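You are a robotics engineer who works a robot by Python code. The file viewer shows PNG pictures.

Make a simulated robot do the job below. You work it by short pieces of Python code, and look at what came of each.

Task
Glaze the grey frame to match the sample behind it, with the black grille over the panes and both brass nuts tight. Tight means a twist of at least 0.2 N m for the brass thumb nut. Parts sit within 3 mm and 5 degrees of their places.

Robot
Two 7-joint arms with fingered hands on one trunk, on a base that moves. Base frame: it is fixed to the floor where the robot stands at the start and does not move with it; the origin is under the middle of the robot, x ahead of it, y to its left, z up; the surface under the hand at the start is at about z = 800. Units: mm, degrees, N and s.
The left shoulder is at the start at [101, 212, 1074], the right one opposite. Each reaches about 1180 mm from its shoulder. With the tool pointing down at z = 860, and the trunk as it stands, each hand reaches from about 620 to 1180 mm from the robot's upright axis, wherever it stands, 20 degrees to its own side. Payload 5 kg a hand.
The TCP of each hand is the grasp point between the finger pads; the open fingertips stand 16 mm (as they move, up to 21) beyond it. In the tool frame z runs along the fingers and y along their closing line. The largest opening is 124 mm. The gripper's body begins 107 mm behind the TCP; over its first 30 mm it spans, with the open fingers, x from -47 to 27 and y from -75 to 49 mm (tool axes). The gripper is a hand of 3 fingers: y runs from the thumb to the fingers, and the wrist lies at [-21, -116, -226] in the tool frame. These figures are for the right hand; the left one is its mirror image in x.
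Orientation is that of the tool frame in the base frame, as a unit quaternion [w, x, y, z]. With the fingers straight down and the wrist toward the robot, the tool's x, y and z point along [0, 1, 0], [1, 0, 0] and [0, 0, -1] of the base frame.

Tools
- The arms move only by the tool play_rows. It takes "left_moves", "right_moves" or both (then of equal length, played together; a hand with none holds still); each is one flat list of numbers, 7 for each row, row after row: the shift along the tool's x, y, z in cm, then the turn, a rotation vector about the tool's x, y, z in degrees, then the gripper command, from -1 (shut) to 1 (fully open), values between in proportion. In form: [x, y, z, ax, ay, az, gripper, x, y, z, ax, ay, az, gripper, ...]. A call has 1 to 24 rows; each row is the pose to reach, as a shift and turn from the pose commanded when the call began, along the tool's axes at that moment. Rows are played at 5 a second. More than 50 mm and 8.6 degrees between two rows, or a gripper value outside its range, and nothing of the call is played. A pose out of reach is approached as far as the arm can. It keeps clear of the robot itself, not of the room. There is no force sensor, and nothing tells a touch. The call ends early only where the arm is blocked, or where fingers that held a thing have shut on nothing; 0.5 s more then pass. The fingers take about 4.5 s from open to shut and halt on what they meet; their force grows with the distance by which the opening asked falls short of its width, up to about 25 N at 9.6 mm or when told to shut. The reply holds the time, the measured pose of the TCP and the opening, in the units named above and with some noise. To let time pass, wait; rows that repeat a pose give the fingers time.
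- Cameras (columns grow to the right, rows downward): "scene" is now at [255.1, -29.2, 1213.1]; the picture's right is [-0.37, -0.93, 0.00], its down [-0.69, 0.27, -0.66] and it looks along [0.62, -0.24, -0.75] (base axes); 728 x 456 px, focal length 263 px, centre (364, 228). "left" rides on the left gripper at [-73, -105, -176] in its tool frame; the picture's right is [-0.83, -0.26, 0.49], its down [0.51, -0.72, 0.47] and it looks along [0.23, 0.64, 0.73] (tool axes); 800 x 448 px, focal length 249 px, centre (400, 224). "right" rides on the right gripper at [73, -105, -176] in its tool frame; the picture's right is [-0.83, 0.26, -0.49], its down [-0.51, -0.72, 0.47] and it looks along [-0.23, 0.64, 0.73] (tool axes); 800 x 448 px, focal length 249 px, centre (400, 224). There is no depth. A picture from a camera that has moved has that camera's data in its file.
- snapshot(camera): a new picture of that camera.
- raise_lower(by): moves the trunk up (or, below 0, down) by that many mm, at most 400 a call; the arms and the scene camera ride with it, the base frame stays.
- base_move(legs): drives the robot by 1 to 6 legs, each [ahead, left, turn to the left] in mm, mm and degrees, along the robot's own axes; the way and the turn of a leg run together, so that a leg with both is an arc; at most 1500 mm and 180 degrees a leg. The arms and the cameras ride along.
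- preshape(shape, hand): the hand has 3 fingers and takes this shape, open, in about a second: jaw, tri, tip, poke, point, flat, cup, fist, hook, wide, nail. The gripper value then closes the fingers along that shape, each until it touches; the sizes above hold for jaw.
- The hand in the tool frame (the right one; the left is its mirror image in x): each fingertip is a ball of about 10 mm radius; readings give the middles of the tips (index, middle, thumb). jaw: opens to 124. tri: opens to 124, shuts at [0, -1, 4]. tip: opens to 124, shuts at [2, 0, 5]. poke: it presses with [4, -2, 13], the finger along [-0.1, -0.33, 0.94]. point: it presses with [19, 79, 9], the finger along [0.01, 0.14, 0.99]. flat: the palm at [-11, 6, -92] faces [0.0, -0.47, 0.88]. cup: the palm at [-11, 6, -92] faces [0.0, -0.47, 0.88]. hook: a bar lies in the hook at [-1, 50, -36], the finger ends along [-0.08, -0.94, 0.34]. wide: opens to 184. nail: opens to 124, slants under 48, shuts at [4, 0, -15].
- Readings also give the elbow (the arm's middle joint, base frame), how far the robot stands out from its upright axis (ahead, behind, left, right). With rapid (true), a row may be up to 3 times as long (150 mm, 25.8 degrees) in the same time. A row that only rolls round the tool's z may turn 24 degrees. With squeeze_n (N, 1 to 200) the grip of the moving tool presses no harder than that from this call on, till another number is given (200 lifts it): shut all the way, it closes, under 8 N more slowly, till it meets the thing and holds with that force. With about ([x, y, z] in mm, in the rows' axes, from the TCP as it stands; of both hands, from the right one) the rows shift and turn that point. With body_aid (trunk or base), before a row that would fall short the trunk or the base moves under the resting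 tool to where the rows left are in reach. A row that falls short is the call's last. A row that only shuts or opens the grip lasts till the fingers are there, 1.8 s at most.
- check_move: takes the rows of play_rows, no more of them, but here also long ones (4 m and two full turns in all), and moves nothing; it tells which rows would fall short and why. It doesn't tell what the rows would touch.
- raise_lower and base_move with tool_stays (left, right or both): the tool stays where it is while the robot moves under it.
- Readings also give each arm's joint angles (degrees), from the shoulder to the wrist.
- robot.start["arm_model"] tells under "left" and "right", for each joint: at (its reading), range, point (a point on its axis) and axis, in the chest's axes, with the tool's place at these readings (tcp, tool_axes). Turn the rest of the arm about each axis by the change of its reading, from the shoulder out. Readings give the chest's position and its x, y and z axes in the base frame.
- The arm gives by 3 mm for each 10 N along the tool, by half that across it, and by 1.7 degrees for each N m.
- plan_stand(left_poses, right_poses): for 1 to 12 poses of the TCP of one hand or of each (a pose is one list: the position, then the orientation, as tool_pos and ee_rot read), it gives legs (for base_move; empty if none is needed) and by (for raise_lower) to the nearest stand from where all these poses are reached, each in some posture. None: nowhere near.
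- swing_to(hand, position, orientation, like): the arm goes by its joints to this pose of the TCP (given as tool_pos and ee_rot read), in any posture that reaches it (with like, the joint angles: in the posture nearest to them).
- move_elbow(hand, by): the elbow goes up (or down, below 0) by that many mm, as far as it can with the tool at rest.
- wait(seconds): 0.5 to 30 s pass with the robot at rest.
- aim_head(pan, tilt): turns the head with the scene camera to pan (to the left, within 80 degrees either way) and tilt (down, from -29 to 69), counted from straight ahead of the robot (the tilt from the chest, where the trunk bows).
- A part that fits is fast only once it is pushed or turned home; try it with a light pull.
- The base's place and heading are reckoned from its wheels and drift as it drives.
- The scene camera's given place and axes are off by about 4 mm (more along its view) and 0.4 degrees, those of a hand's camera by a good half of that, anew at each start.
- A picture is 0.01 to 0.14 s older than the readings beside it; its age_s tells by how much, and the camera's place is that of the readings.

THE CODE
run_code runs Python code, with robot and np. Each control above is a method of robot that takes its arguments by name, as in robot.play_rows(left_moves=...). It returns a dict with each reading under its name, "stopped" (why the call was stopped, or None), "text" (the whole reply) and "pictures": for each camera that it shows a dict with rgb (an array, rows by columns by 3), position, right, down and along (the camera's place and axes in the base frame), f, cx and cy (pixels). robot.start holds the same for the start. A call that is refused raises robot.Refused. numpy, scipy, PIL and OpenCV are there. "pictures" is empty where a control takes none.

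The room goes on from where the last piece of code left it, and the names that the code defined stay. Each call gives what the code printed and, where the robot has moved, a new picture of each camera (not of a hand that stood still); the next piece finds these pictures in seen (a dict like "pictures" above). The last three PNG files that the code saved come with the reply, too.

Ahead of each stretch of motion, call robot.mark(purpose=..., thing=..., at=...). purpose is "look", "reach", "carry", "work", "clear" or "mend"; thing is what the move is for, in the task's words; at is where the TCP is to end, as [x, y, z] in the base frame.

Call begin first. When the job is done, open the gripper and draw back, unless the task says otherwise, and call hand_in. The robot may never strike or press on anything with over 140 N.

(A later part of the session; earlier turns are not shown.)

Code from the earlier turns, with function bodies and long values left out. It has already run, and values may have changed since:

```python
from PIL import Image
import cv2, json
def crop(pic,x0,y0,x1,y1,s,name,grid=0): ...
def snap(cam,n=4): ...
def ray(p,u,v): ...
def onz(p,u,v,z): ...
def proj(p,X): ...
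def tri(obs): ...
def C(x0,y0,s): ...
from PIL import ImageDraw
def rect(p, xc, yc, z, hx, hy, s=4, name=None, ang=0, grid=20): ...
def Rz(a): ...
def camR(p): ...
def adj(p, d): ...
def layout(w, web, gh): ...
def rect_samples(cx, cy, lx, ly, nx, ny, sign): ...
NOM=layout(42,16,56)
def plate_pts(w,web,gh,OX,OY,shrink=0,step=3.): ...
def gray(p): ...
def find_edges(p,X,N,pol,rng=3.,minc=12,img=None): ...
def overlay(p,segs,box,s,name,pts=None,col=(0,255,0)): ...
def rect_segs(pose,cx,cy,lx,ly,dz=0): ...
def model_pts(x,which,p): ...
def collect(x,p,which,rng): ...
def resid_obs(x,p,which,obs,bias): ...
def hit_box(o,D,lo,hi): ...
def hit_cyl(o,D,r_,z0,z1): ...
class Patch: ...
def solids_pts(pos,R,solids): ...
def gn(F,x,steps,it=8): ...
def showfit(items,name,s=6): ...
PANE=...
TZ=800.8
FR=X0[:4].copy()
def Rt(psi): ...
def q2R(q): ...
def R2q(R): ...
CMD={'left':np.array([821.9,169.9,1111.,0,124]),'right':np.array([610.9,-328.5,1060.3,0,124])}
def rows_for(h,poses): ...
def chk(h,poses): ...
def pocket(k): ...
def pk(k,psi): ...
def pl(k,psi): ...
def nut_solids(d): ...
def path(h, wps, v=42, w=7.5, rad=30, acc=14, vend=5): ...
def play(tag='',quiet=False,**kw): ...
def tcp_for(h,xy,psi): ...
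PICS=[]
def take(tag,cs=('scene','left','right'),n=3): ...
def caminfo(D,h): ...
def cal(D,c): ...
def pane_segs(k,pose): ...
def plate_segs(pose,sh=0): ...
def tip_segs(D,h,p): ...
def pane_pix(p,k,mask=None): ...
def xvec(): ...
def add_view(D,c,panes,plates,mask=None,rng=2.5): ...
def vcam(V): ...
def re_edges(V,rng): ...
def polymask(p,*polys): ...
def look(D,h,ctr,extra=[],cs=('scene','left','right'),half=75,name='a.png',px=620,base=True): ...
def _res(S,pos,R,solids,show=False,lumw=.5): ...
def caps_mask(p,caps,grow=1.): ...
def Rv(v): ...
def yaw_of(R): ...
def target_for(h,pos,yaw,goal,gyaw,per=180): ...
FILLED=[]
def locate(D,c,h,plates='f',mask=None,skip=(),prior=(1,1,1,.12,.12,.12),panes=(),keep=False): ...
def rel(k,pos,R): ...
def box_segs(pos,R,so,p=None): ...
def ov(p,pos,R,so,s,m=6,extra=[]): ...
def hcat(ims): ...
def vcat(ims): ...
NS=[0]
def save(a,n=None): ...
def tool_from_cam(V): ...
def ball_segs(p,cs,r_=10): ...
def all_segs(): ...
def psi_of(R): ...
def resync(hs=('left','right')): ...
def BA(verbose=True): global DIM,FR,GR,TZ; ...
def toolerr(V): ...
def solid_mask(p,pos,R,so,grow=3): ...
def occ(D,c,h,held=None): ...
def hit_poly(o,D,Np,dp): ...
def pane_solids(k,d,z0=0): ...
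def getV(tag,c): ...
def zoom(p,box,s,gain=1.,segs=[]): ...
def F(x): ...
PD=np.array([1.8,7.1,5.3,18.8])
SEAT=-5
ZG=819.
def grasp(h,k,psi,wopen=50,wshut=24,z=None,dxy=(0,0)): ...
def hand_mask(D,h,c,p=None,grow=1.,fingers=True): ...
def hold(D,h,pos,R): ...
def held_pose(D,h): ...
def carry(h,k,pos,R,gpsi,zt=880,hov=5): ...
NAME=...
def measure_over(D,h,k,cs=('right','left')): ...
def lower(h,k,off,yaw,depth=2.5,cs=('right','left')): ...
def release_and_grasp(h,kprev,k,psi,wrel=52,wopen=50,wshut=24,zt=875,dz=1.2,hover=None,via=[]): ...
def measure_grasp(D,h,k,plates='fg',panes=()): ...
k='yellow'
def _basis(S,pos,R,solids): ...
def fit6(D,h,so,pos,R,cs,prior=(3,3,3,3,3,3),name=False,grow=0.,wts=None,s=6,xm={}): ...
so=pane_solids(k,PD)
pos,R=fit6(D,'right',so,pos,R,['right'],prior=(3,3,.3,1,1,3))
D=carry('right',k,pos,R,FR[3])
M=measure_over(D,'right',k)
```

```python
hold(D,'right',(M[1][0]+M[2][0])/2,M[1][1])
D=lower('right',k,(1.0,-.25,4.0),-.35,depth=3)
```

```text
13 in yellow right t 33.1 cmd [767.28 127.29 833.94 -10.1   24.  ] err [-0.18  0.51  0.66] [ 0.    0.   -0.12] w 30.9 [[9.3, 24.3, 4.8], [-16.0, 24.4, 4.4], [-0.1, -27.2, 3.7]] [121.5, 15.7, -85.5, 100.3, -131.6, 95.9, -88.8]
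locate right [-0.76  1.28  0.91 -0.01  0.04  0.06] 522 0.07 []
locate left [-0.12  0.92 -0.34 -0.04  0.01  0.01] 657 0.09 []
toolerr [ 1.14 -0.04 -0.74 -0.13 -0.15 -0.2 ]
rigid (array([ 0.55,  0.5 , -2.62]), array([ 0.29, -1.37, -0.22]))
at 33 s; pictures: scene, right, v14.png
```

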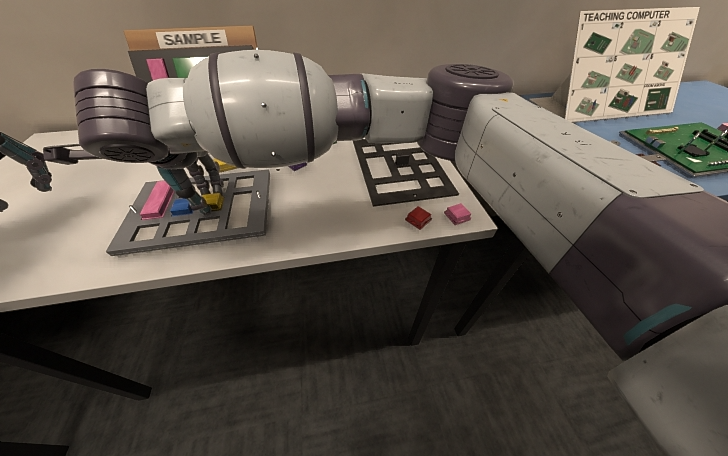

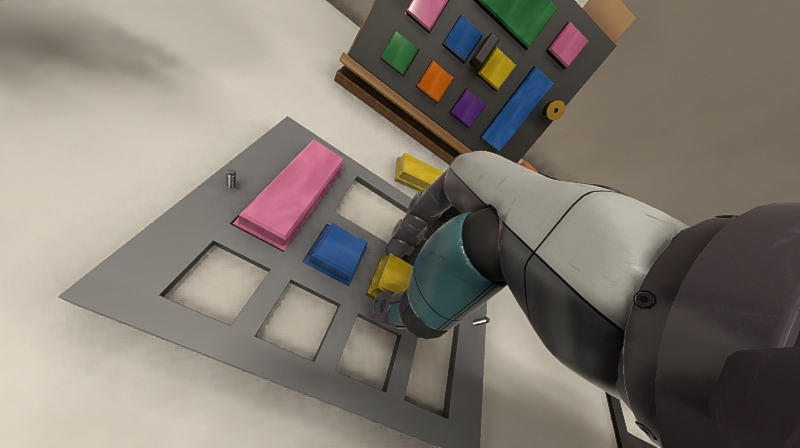

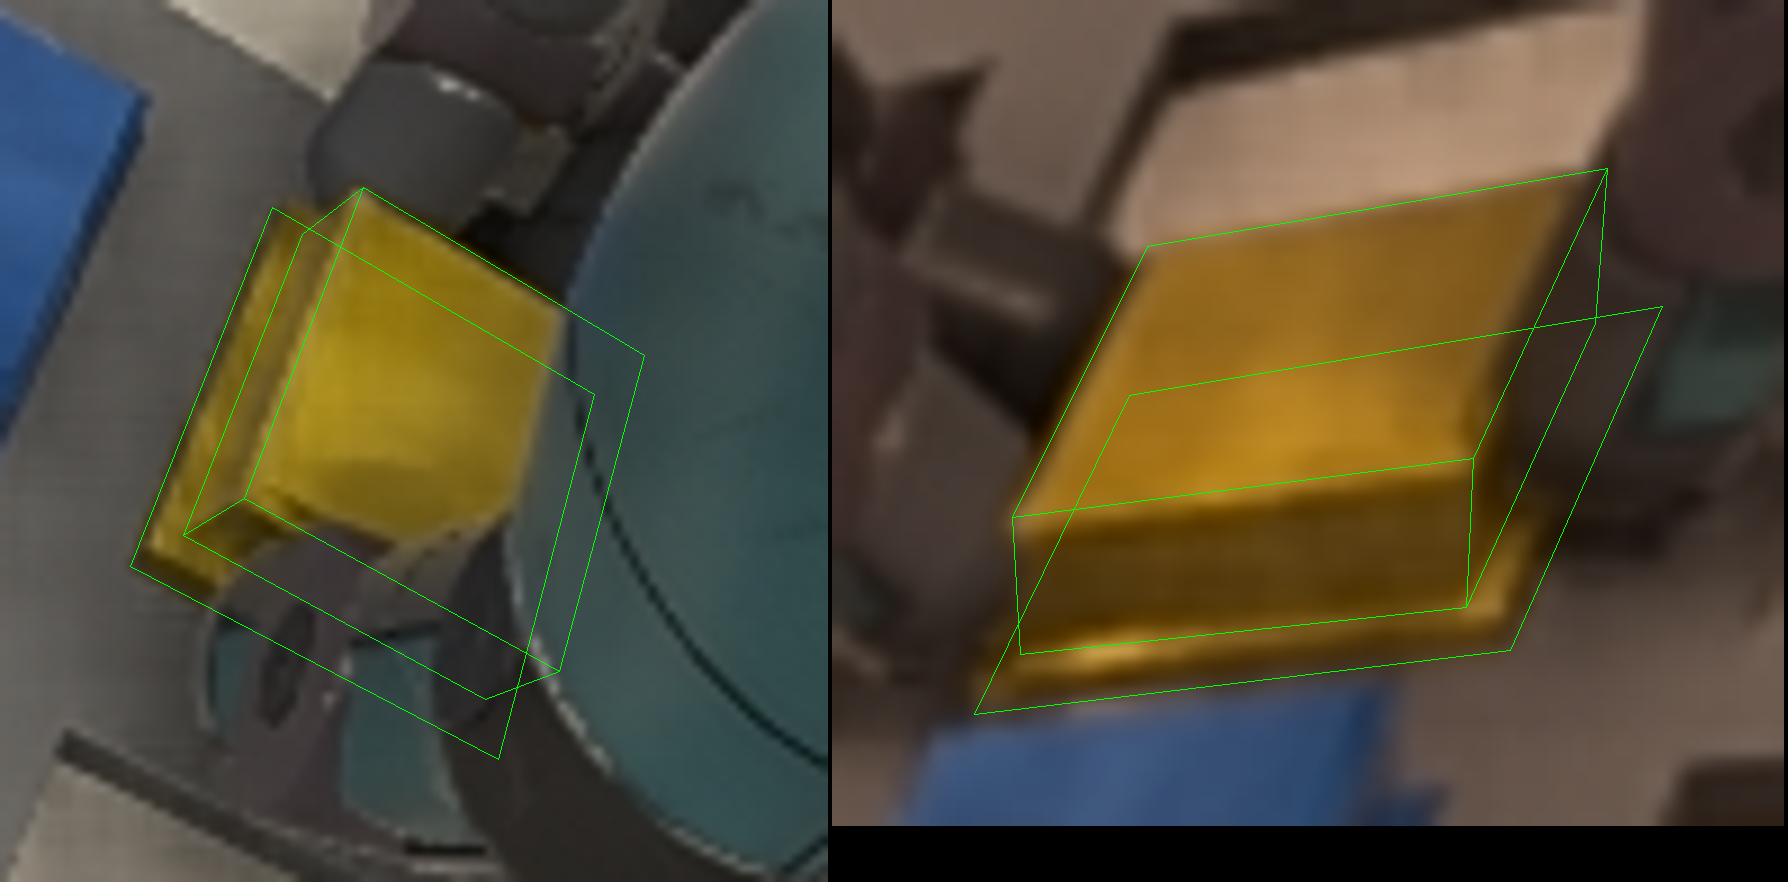

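```python
def side(D,c,h,xoff,y0=-75,y1=75,z0=-60,z1=25,s=10,gain=1.6):
    p=D[c+'_fit'];t,R=tool_from_cam(D[h+'_V'])
    ys=y0+(np.arange((y1-y0)*s)+.5)/s;zs=z0+(np.arange((z1-z0)*s)+.5)/s;Y,Z=np.meshgrid(ys,zs)
    X=np.stack([np.full_like(Y,xoff),Y,Z],-1)@R.T+t;uv=proj(p,X)-.5
    im=Image.fromarray(np.clip(cv2.remap(p['rgb'],uv[...,0].astype(np.float32),uv[...,1].astype(np.float32),cv2.INTER_CUBIC)*gain,0,255).astype(np.uint8));d=ImageDraw.Draw(im,'RGBA')
    for g in range(-70,71,10):
        d.line([((g-y0)*s,0),((g-y0)*s,2000)],fill=(0,255,255,70));d.text(((g-y0)*s,2),str(g),fill=(255,255,0,255))
        d.line([(0,(g-z0)*s),(2000,(g-z0)*s)],fill=(0,255,255,70));d.text((2,(g-z0)*s),str(g),fill=(255,255,0,255))
    return np.array(im)
Db=[d for d in PICS if d['tag']=='over blue'][0]
save(side(Db,'left','right',15))
```

```text
at 33 s; pictures: v15.png
```

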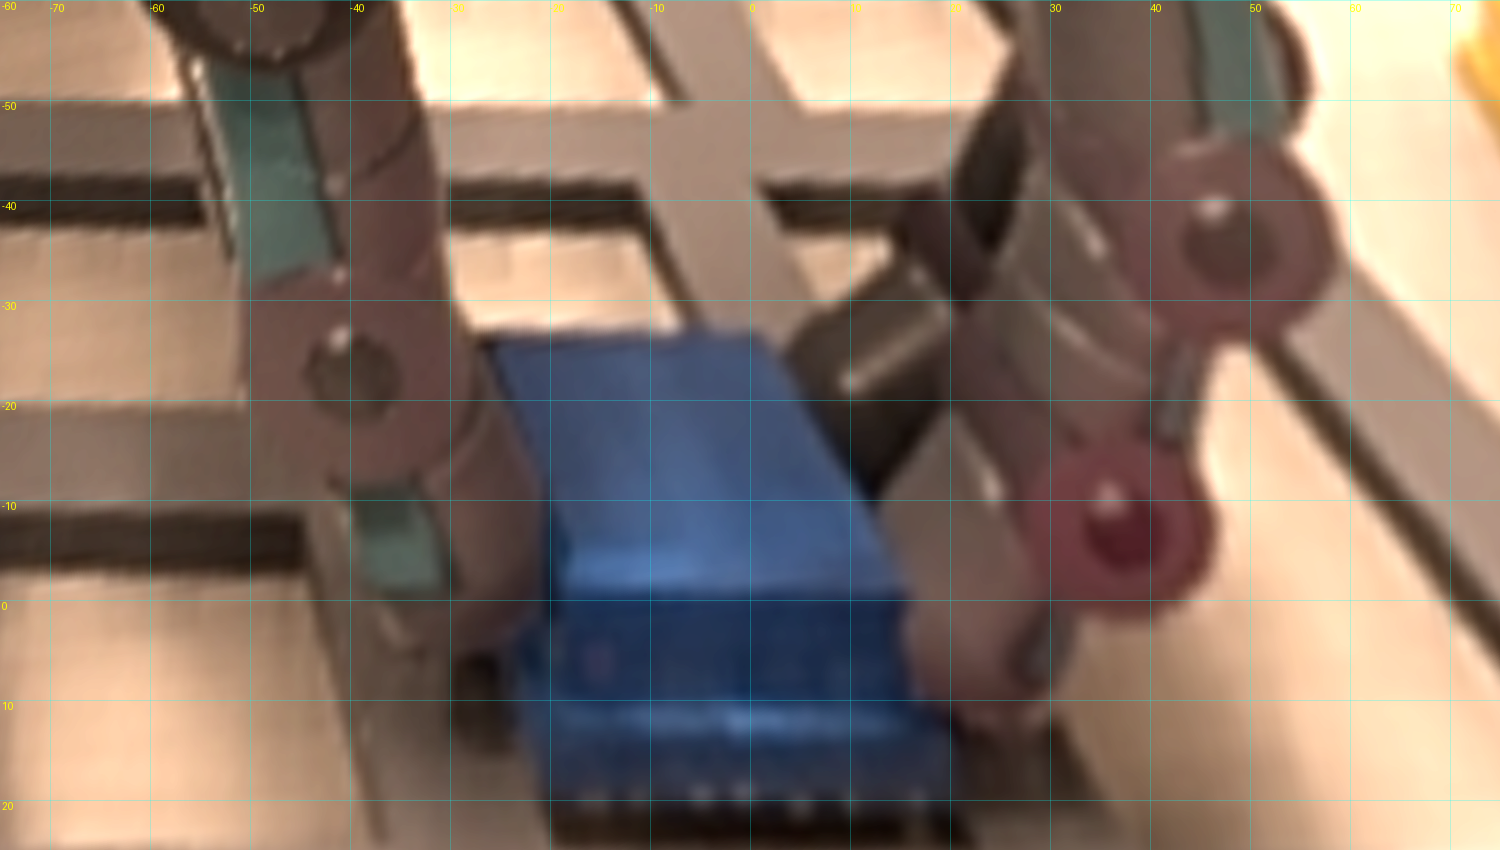

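```python
def release_and_grasp(h,kprev,k,psi,wrel=52,wopen=50,wshut=24,zt=875,dz=.8,hover=None,via=[],w1=None,shift=0):
    c=CMD[h].copy();t1=c.copy();t1[2]-=dz;t2=t1.copy();t2[4]=w1 or wrel;t2[:3]+=Rt(c[3])@[0,shift,0]
    xy=tcp_for(h,PANE[k],psi);CMD[h]=t2.copy();CMD[h][4]=wrel
    ps=path(h,[[t2[0],t2[1],zt,c[3],wrel]]+via+[[*xy,zt,psi,wopen],[*xy,hover or ZG,psi,wopen]],rad=24);CMD[h]=c
    ps[0][4]=t2[4]
    pre=([t1] if dz else [])+[t2]+ps[:2];ps=ps[2:]+([] if hover else [[*xy,ZG,psi,wshut]])
    t=chk(h,ps[-24:])
    if 'every row' not in t: print(t);raise RuntimeError
    robot.mark(purpose='clear',thing=NAME[kprev],at=[float(v) for v in pre[-1][:3]])
    if kprev not in FILLED: FILLED.append(kprev)
    play('release '+kprev,**{h:pre})
    robot.mark(purpose='reach',thing=NAME[k],at=[float(xy[0]),float(xy[1]),ZG])
    play('grasp '+k,**{h:ps},squeeze_n=14);return take('grasp '+k)
k='purple'
D=release_and_grasp('right','yellow',k,PANE[k][2]);pos,R=measure_grasp(D,'right',k)
assert 29<D['rep']['right_grip_width']<36
D=carry('right',k,pos,R,FR[3]);M=measure_over(D,'right',k)
```

```text
14 release yellow right t 35.2 cmd [768.13 125.64 862.46  -9.84  51.98] err [-0.63  0.56 -1.16] [0.   0.   0.03] w 52.5 [[9.1, 35.7, 4.9], [-15.9, 35.4, 4.9], [-0.1, -37.0, 4.2]] [123.2, 16.0, -84.2, 100.5, -129.8, 96.7, -90.1]
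15 grasp purple right t 38.6 cmd [870.86 -76.06 819.    21.94  24.  ] err [ 2.14 -0.44  2.2 ] [-0.22  0.29 -0.02] w 32.8 [[7.5, 24.6, 4.5], [-15.7, 25.2, 5.8], [-0.1, -25.9, 2.4]] [118.4, 38.5, -81.5, 94.8, -118.0, 63.7, -141.9]
locate right [ 0.07 -0.76  0.98 -0.03  0.07  0.02] 536 0.1 []
toolerr [ 1.18 -0.29 -0.25 -0.15  0.23 -0.02]
fit6 ['right'] [ 1.24  0.22  0.09  0.84 -0.26 -0.44] 3.53
locate left [-0.26  0.95 -0.19 -0.03  0.03  0.03] 896 0.09 []
16 over purple right t 41.4 cmd [708.6  137.72 840.46 -10.32  24.  ] err [1.2  1.18 0.94] [0.01 0.16 0.18] w 31.8 [[7.0, 24.9, 5.4], [-15.7, 25.2, 5.8], [-0.1, -25.9, 2.4]] [124.6, 15.4, -88.5, 107.6, -128.0, 98.6, -81.0]
locate right [-0.83 -0.44  1.01  0.03  0.02  0.06] 503 0.05 []
locate left [-0.37  0.87 -0.37 -0.05  0.04  0.05] 726 0.09 []
toolerr [ 0.65  0.79 -0.17  0.06  0.11  0.13]
rigid (array([-0.44,  1.63,  5.08]), array([ 0.78, -0.69,  0.16]))
fit6 ['right'] [-0.11  0.46  0.02  0.56 -0.12  0.05] 3.26
own (array([-0.64,  2.06,  5.1 ]), array([ 1.35, -0.71,  0.2 ]))
fit6 ('right', 'left') [ 0.46 -0.82  0.29 -1.83  0.29  2.24] 3.79
all (array([0.16, 0.92, 5.37]), array([-1.06, -0.73,  2.41]))
at 41 s; pictures: scene, right, v16.png, v17.png
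```

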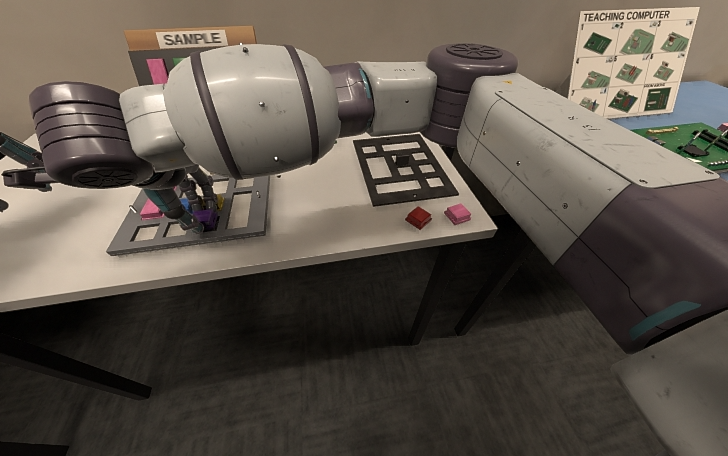

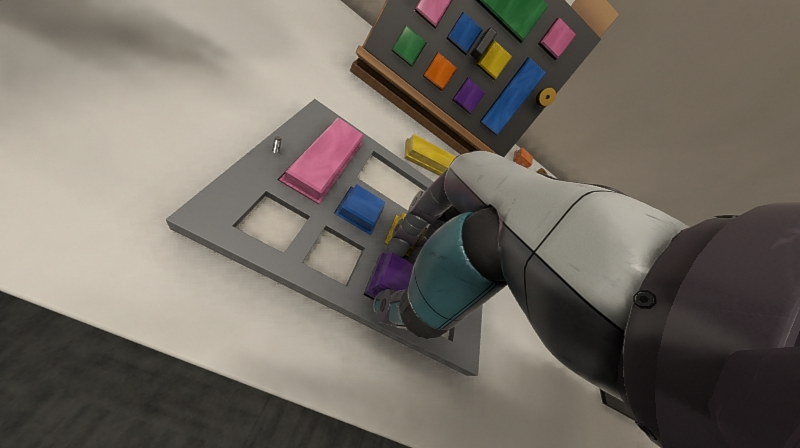

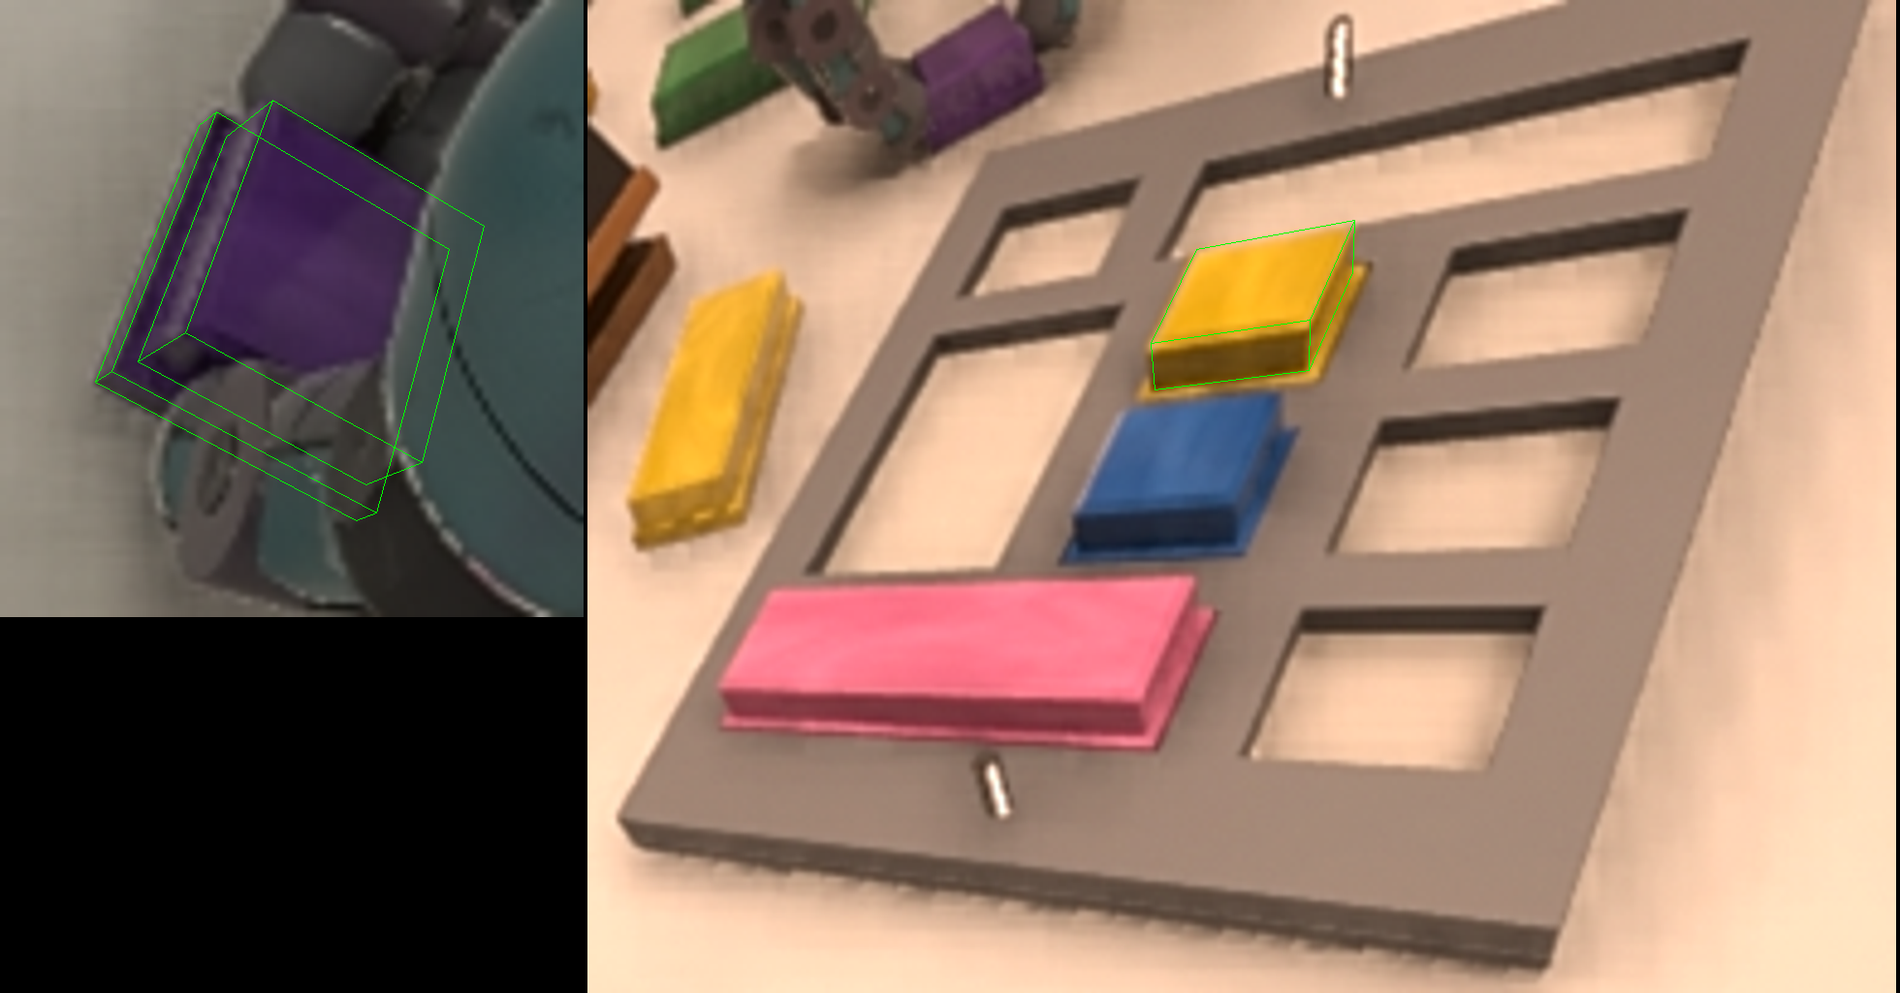

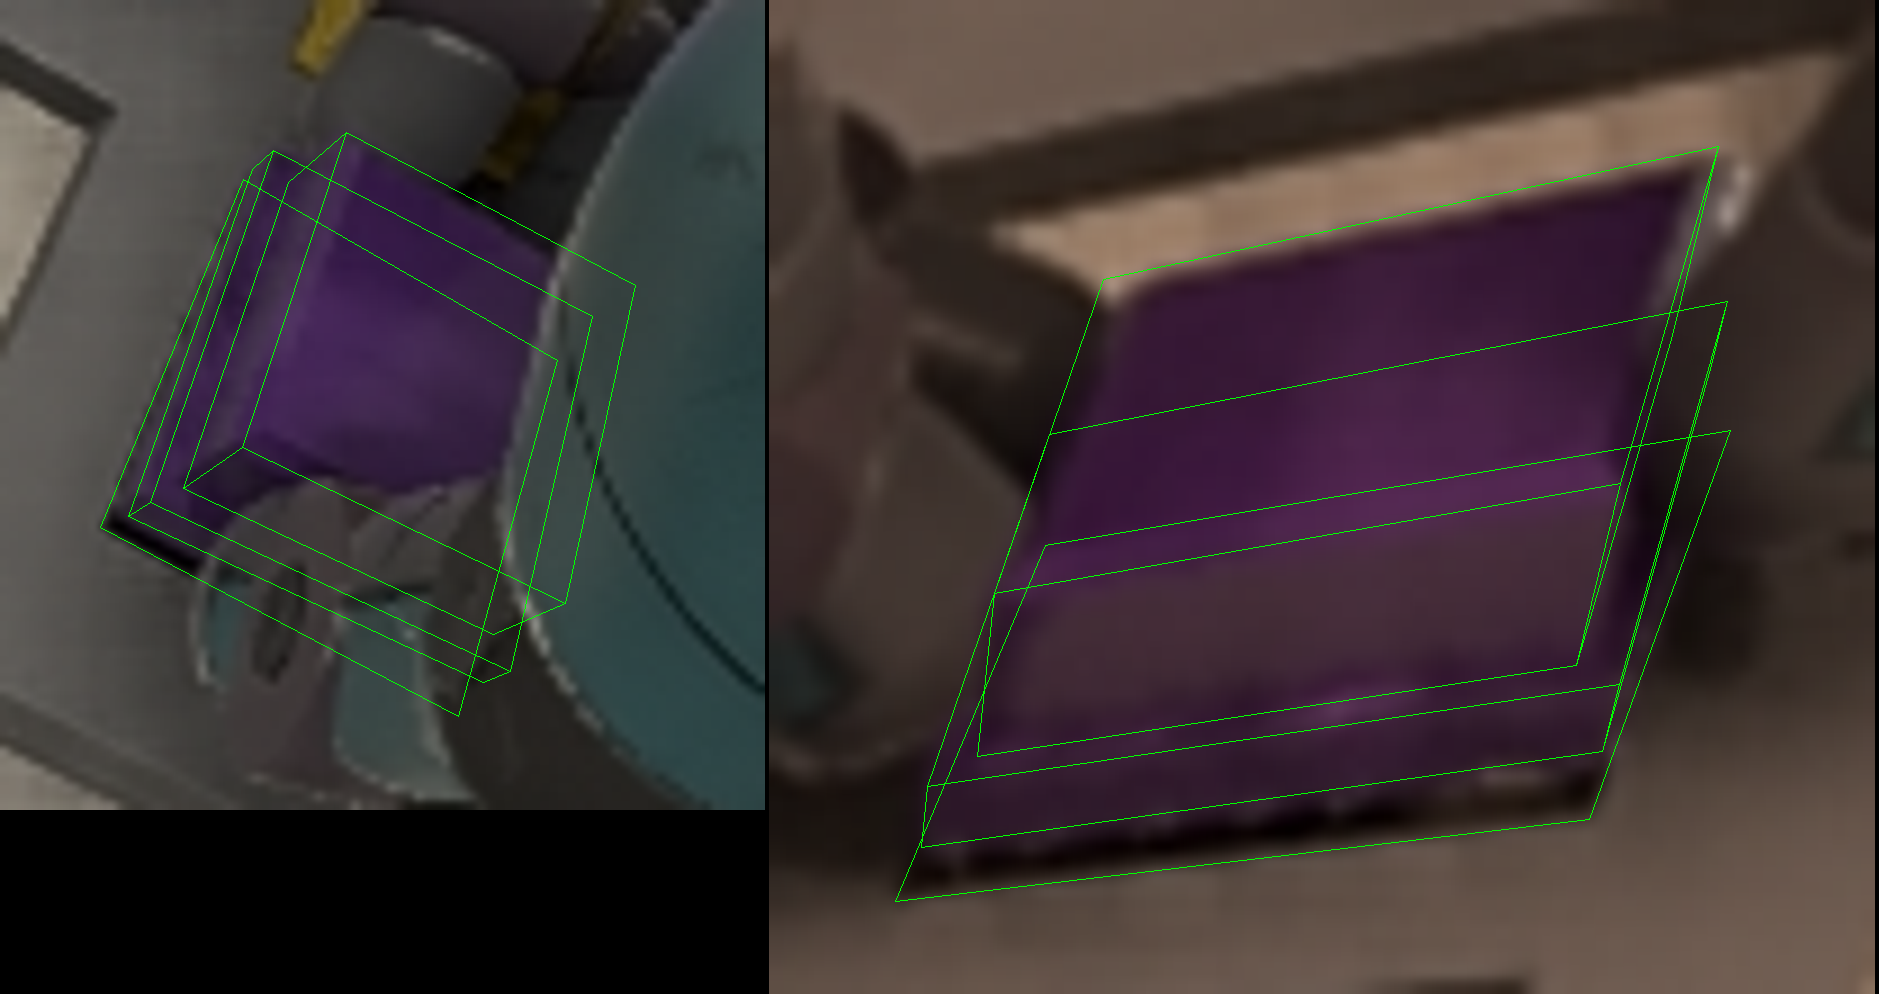

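```python
D=lower('right',k,(-.45,1.7,5.1),.2,depth=2.7)
```

```text
17 in purple right t 42.2 cmd [708.73 135.97 832.66 -10.52  24.  ] err [ 0.07 -0.57  2.84] [-0.07  0.09  0.38] w 31.6 [[8.0, 23.7, 4.4], [-15.7, 25.2, 4.0], [-0.1, -25.9, 2.4]] [124.2, 15.7, -88.9, 107.8, -128.6, 98.2, -80.9]
locate right [-1.05 -1.15  0.53 -0.15  0.03  0.01] 508 0.06 []
locate left [-0.46  0.91 -0.14 -0.04  0.04  0.04] 724 0.09 []
toolerr [0.63 0.04 1.45 0.06 0.03 0.33]
rigid (array([ 0.15, -0.8 , -1.11]), array([ 0.79, -0.78,  0.15]))
at 42 s; pictures: scene, right, v18.png
```

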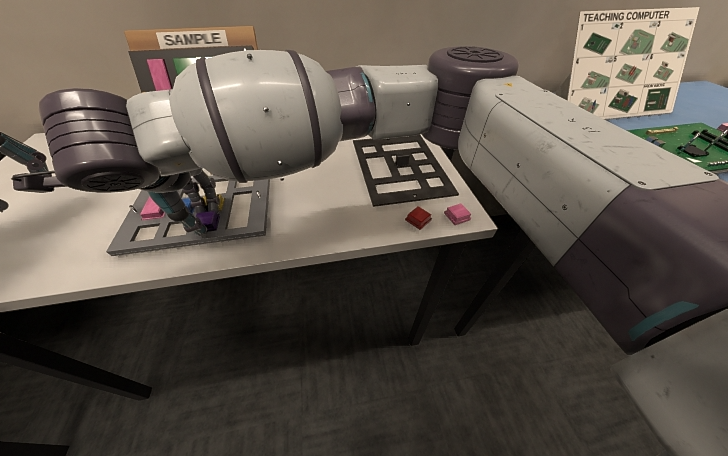

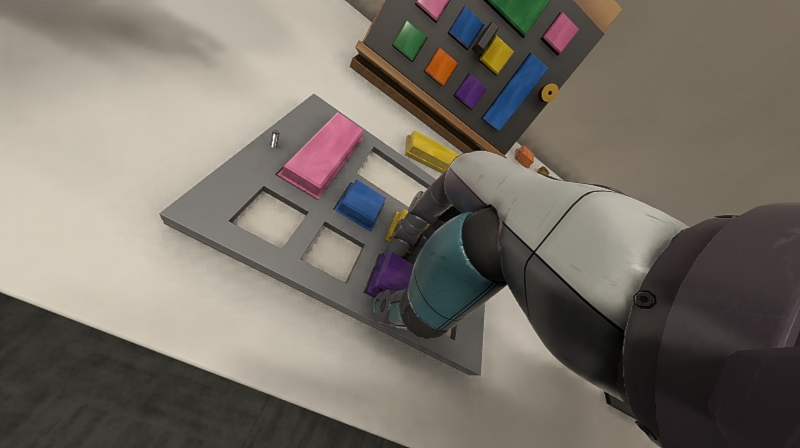

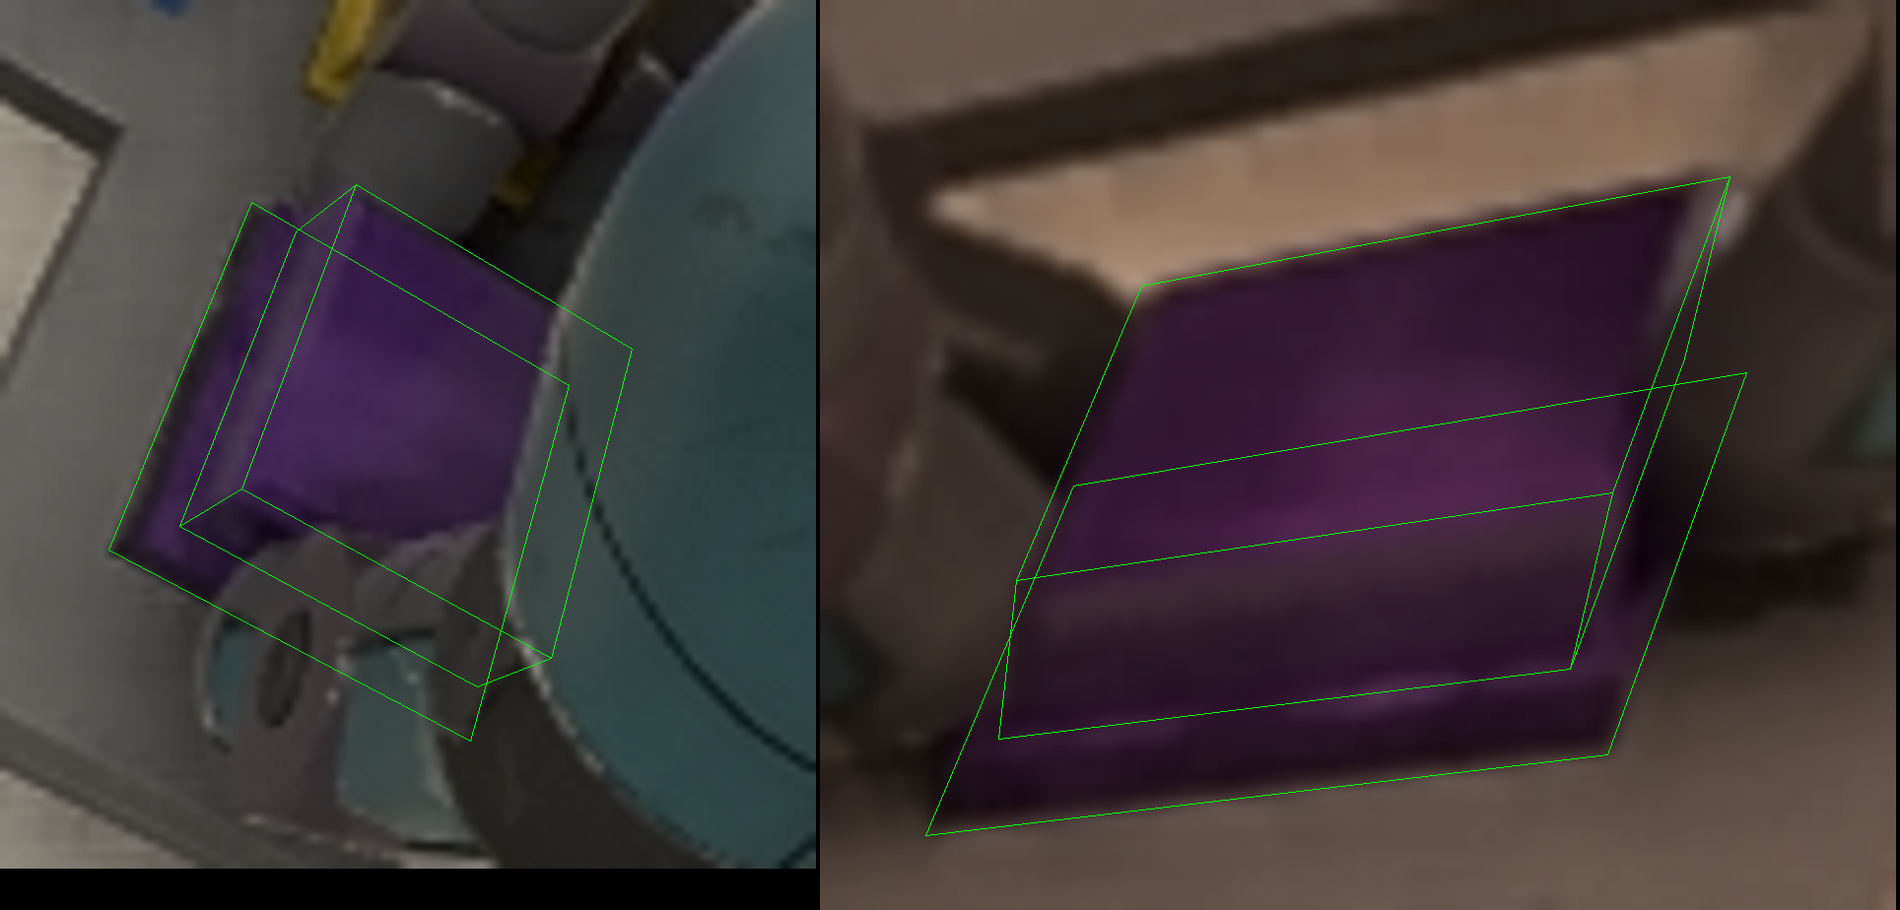

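```python
def release(h,k,nudge=(0,0,0),w1=43,wrel=52,shift=0):
    c=CMD[h].copy();t1=c.copy();t1[:3]+=Rz(FR[3])@nudge;t2=t1.copy();t2[4]=w1;t2[:3]+=Rt(c[3])@[0,shift,0]
    t3=t2.copy();t3[2]+=9;t4=t2.copy();t4[2]+=28;t4[4]=wrel
    robot.mark(purpose='clear',thing=NAME[k],at=[float(v) for v in t4[:3]])
    if k not in FILLED: FILLED.append(k)
    play('release '+k,**{h:([t1] if any(nudge) else [])+[t2,t3,t4]});return check_seat(take('released '+k),h,k)
def check_seat(D,h,k,cs=('right','left')):
    for c in cs: locate(D,c,h,'f',mask=occ(D,c,h))
    so=pane_solids(k,PD,4.7);p0=pocket(k)+[0,0,SEAT]
    pos,R=fit6(D,h,so,p0,Rz(FR[3]),cs,prior=(2,2,3,5,5,2));r_=rel(k,pos,R);print('seat',k,r_)
    save(hcat([ov(D[c+'_fit'],p0,Rz(FR[3]),so[1:],8,m=12) for c in cs]))
    return abs(r_[0][2]-SEAT)<1.2 and np.abs(r_[1]).max()<3
def go_grasp(h,k,psi,wopen=50,wshut=24,zt=878,hover=None,via=[]):
    c=CMD[h].copy();xy=tcp_for(h,PANE[k],psi)
    e=np.r_[xy,zt,psi,wopen];a=c+(e-c)*min(.5,25/np.linalg.norm(e[:2]-c[:2]));a[2]=zt
    ps=path(h,[a]+via+[e,[*xy,hover or ZG,psi,wopen]],rad=26)+([] if hover else [[*xy,ZG,psi,wshut]])
    t=chk(h,ps[-24:])
    if 'every row' not in t: print(t);raise RuntimeError
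    robot.mark(purpose='reach',thing=NAME[k],at=[float(xy[0]),float(xy[1]),ZG])
    play('grasp '+k,**{h:ps},squeeze_n=14);return take(('hover ' if hover else 'grasp ')+k)
print(release('right','purple',(0,.9,0),shift=-1))
```

```text
18 release purple right t 43.4 cmd [707.91 137.03 860.66 -10.52  52.  ] err [-0.41  1.07  2.14] [-0.07  0.09  0.38] w 48.0 [[9.1, 35.0, 4.6], [-14.8, 35.6, 4.6], [-0.3, -36.1, 4.0]] [125.9, 15.6, -87.3, 107.9, -126.4, 99.5, -81.5]
locate right [-1.07  0.62  2.13 -0.03 -0.01  0.08] 505 0.06 []
locate left [-0.25  0.93 -0.46 -0.04  0.02  0.03] 723 0.09 []
fit6 ('right', 'left') [-0.33  4.59  2.11 -0.87  0.7  -1.46] 3.46
seat purple (array([-1.18,  4.45, -2.89]), array([-0.99,  0.52, -1.46]))
False
at 44 s; pictures: scene, right, v19.png
```

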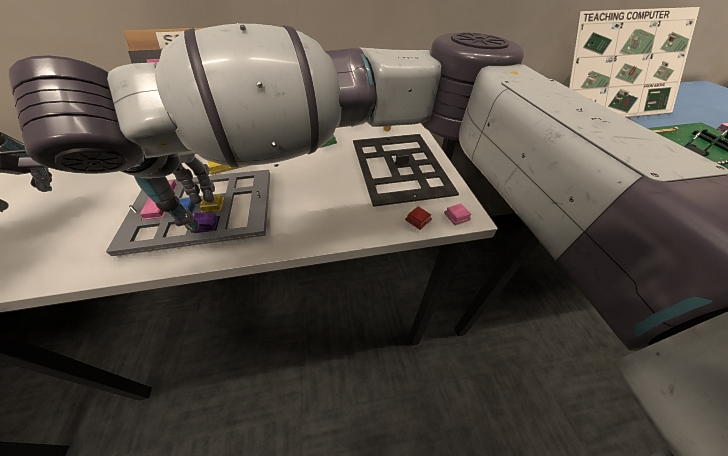

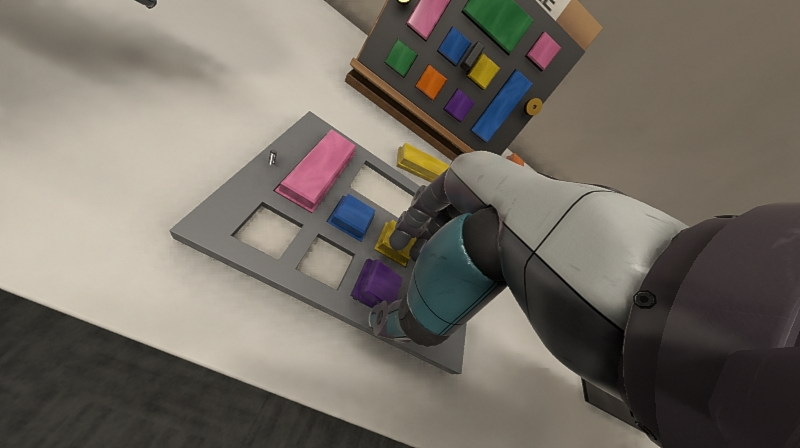

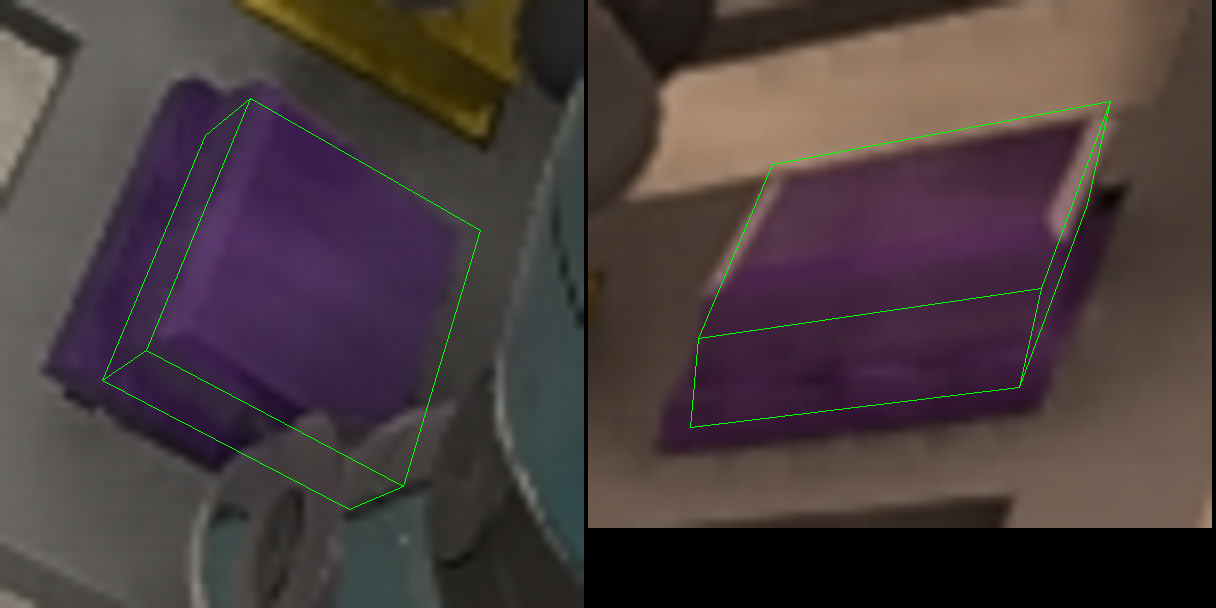

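```python
D=take('purple tilted')
for c in('right','left'): locate(D,c,'right','f',mask=occ(D,c,'right',(pocket('purple'),Rz(FR[3]),pane_solids('purple',PD))))
print(toolerr(D['right_V']))
so=pane_solids('purple',PD)
pos,R=fit6(D,'right',so,pocket('purple')+Rz(FR[3])@[0,3,-2.2],Rz(FR[3])@Rv([8,0,0]),['right','left'],prior=(3,3,2,5,3,5));print(rel('purple',pos,R))
save(hcat([ov(D[c+'_fit'],pos,R,so,12,m=10,extra=rect_segs(FR,*NOM['purple'])) for c in('right','left')]))
```

```text
locate right [-1.07  0.62  2.12 -0.03 -0.01  0.08] 505 0.06 []
locate left [-0.23  0.93 -0.45 -0.04  0.02  0.03] 725 0.09 []
[-0.06 -0.41  0.57  0.02  0.11  0.34]
fit6 ['right', 'left'] [-0.04  1.88  0.75 -0.13 -0.48 -0.04] 3.19
(array([-0.39,  4.84, -1.45]), array([ 7.96, -0.5 , -0.  ]))
at 44 s; pictures: v20.png
```

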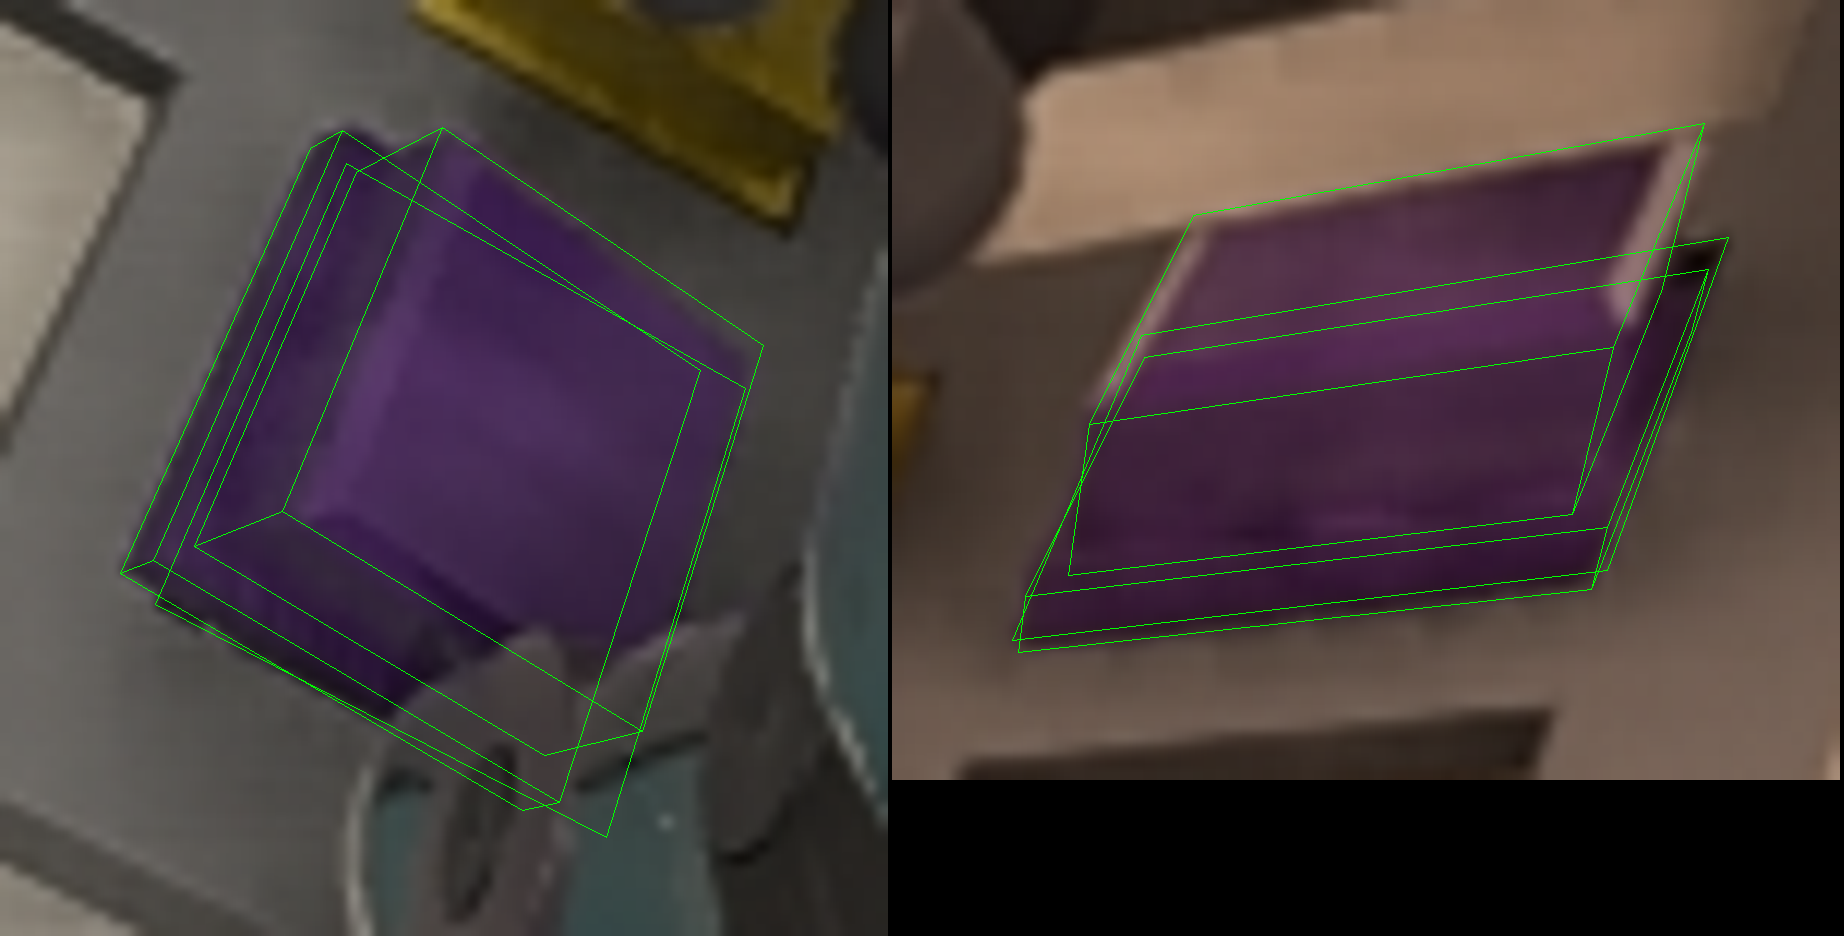

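```python
def F2B(v): return FR[:3]+Rz(FR[3])@np.array(v,float)
c=CMD['right'].copy();mid=Rt(c[3])@[-15.7,35.8,4.7]
P_=lambda v:np.r_[F2B(v)-mid,c[3],52]
robot.mark(purpose='mend',thing='purple pane',at=[float(v) for v in P_([-65,-3.6,13.5])[:3]])
ps=path('right',[P_([-65,7,37]),P_([-65,7,13.5])],rad=10)+[P_([-65,y,13.5]) for y in(3,0,-2,-3.6)]
play('nudge purple',right=ps)
D=take('nudged purple');print(check_seat(D,'right','purple'));print(toolerr(D['right_V']))
```

```text
19 nudge purple right t 45.9 cmd [681.55 180.73 834.37 -10.52  52.  ] err [0.15 1.17 1.53] [-0.15  0.18 -0.03] w 50.7 [[8.9, 35.7, 4.9], [-14.7, 35.8, 4.3], [0.2, -37.1, 3.2]] [127.2, 10.2, -92.0, 106.7, -125.6, 98.8, -75.1]
locate right [-1.04 -0.59  1.09 -0.04 -0.1   0.05] 386 0.06 []
locate left [-0.49  0.89 -0.2  -0.03  0.05  0.05] 706 0.1 []
fit6 ('right', 'left') [0.25 1.55 1.12 0.35 0.03 0.97] 3.48
seat purple (array([-0.04,  1.57, -3.88]), array([0.34, 0.09, 0.97]))
True
[ 0.    0.05 -0.32 -0.11  0.07 -0.11]
at 46 s; pictures: scene, right, v21.png
```

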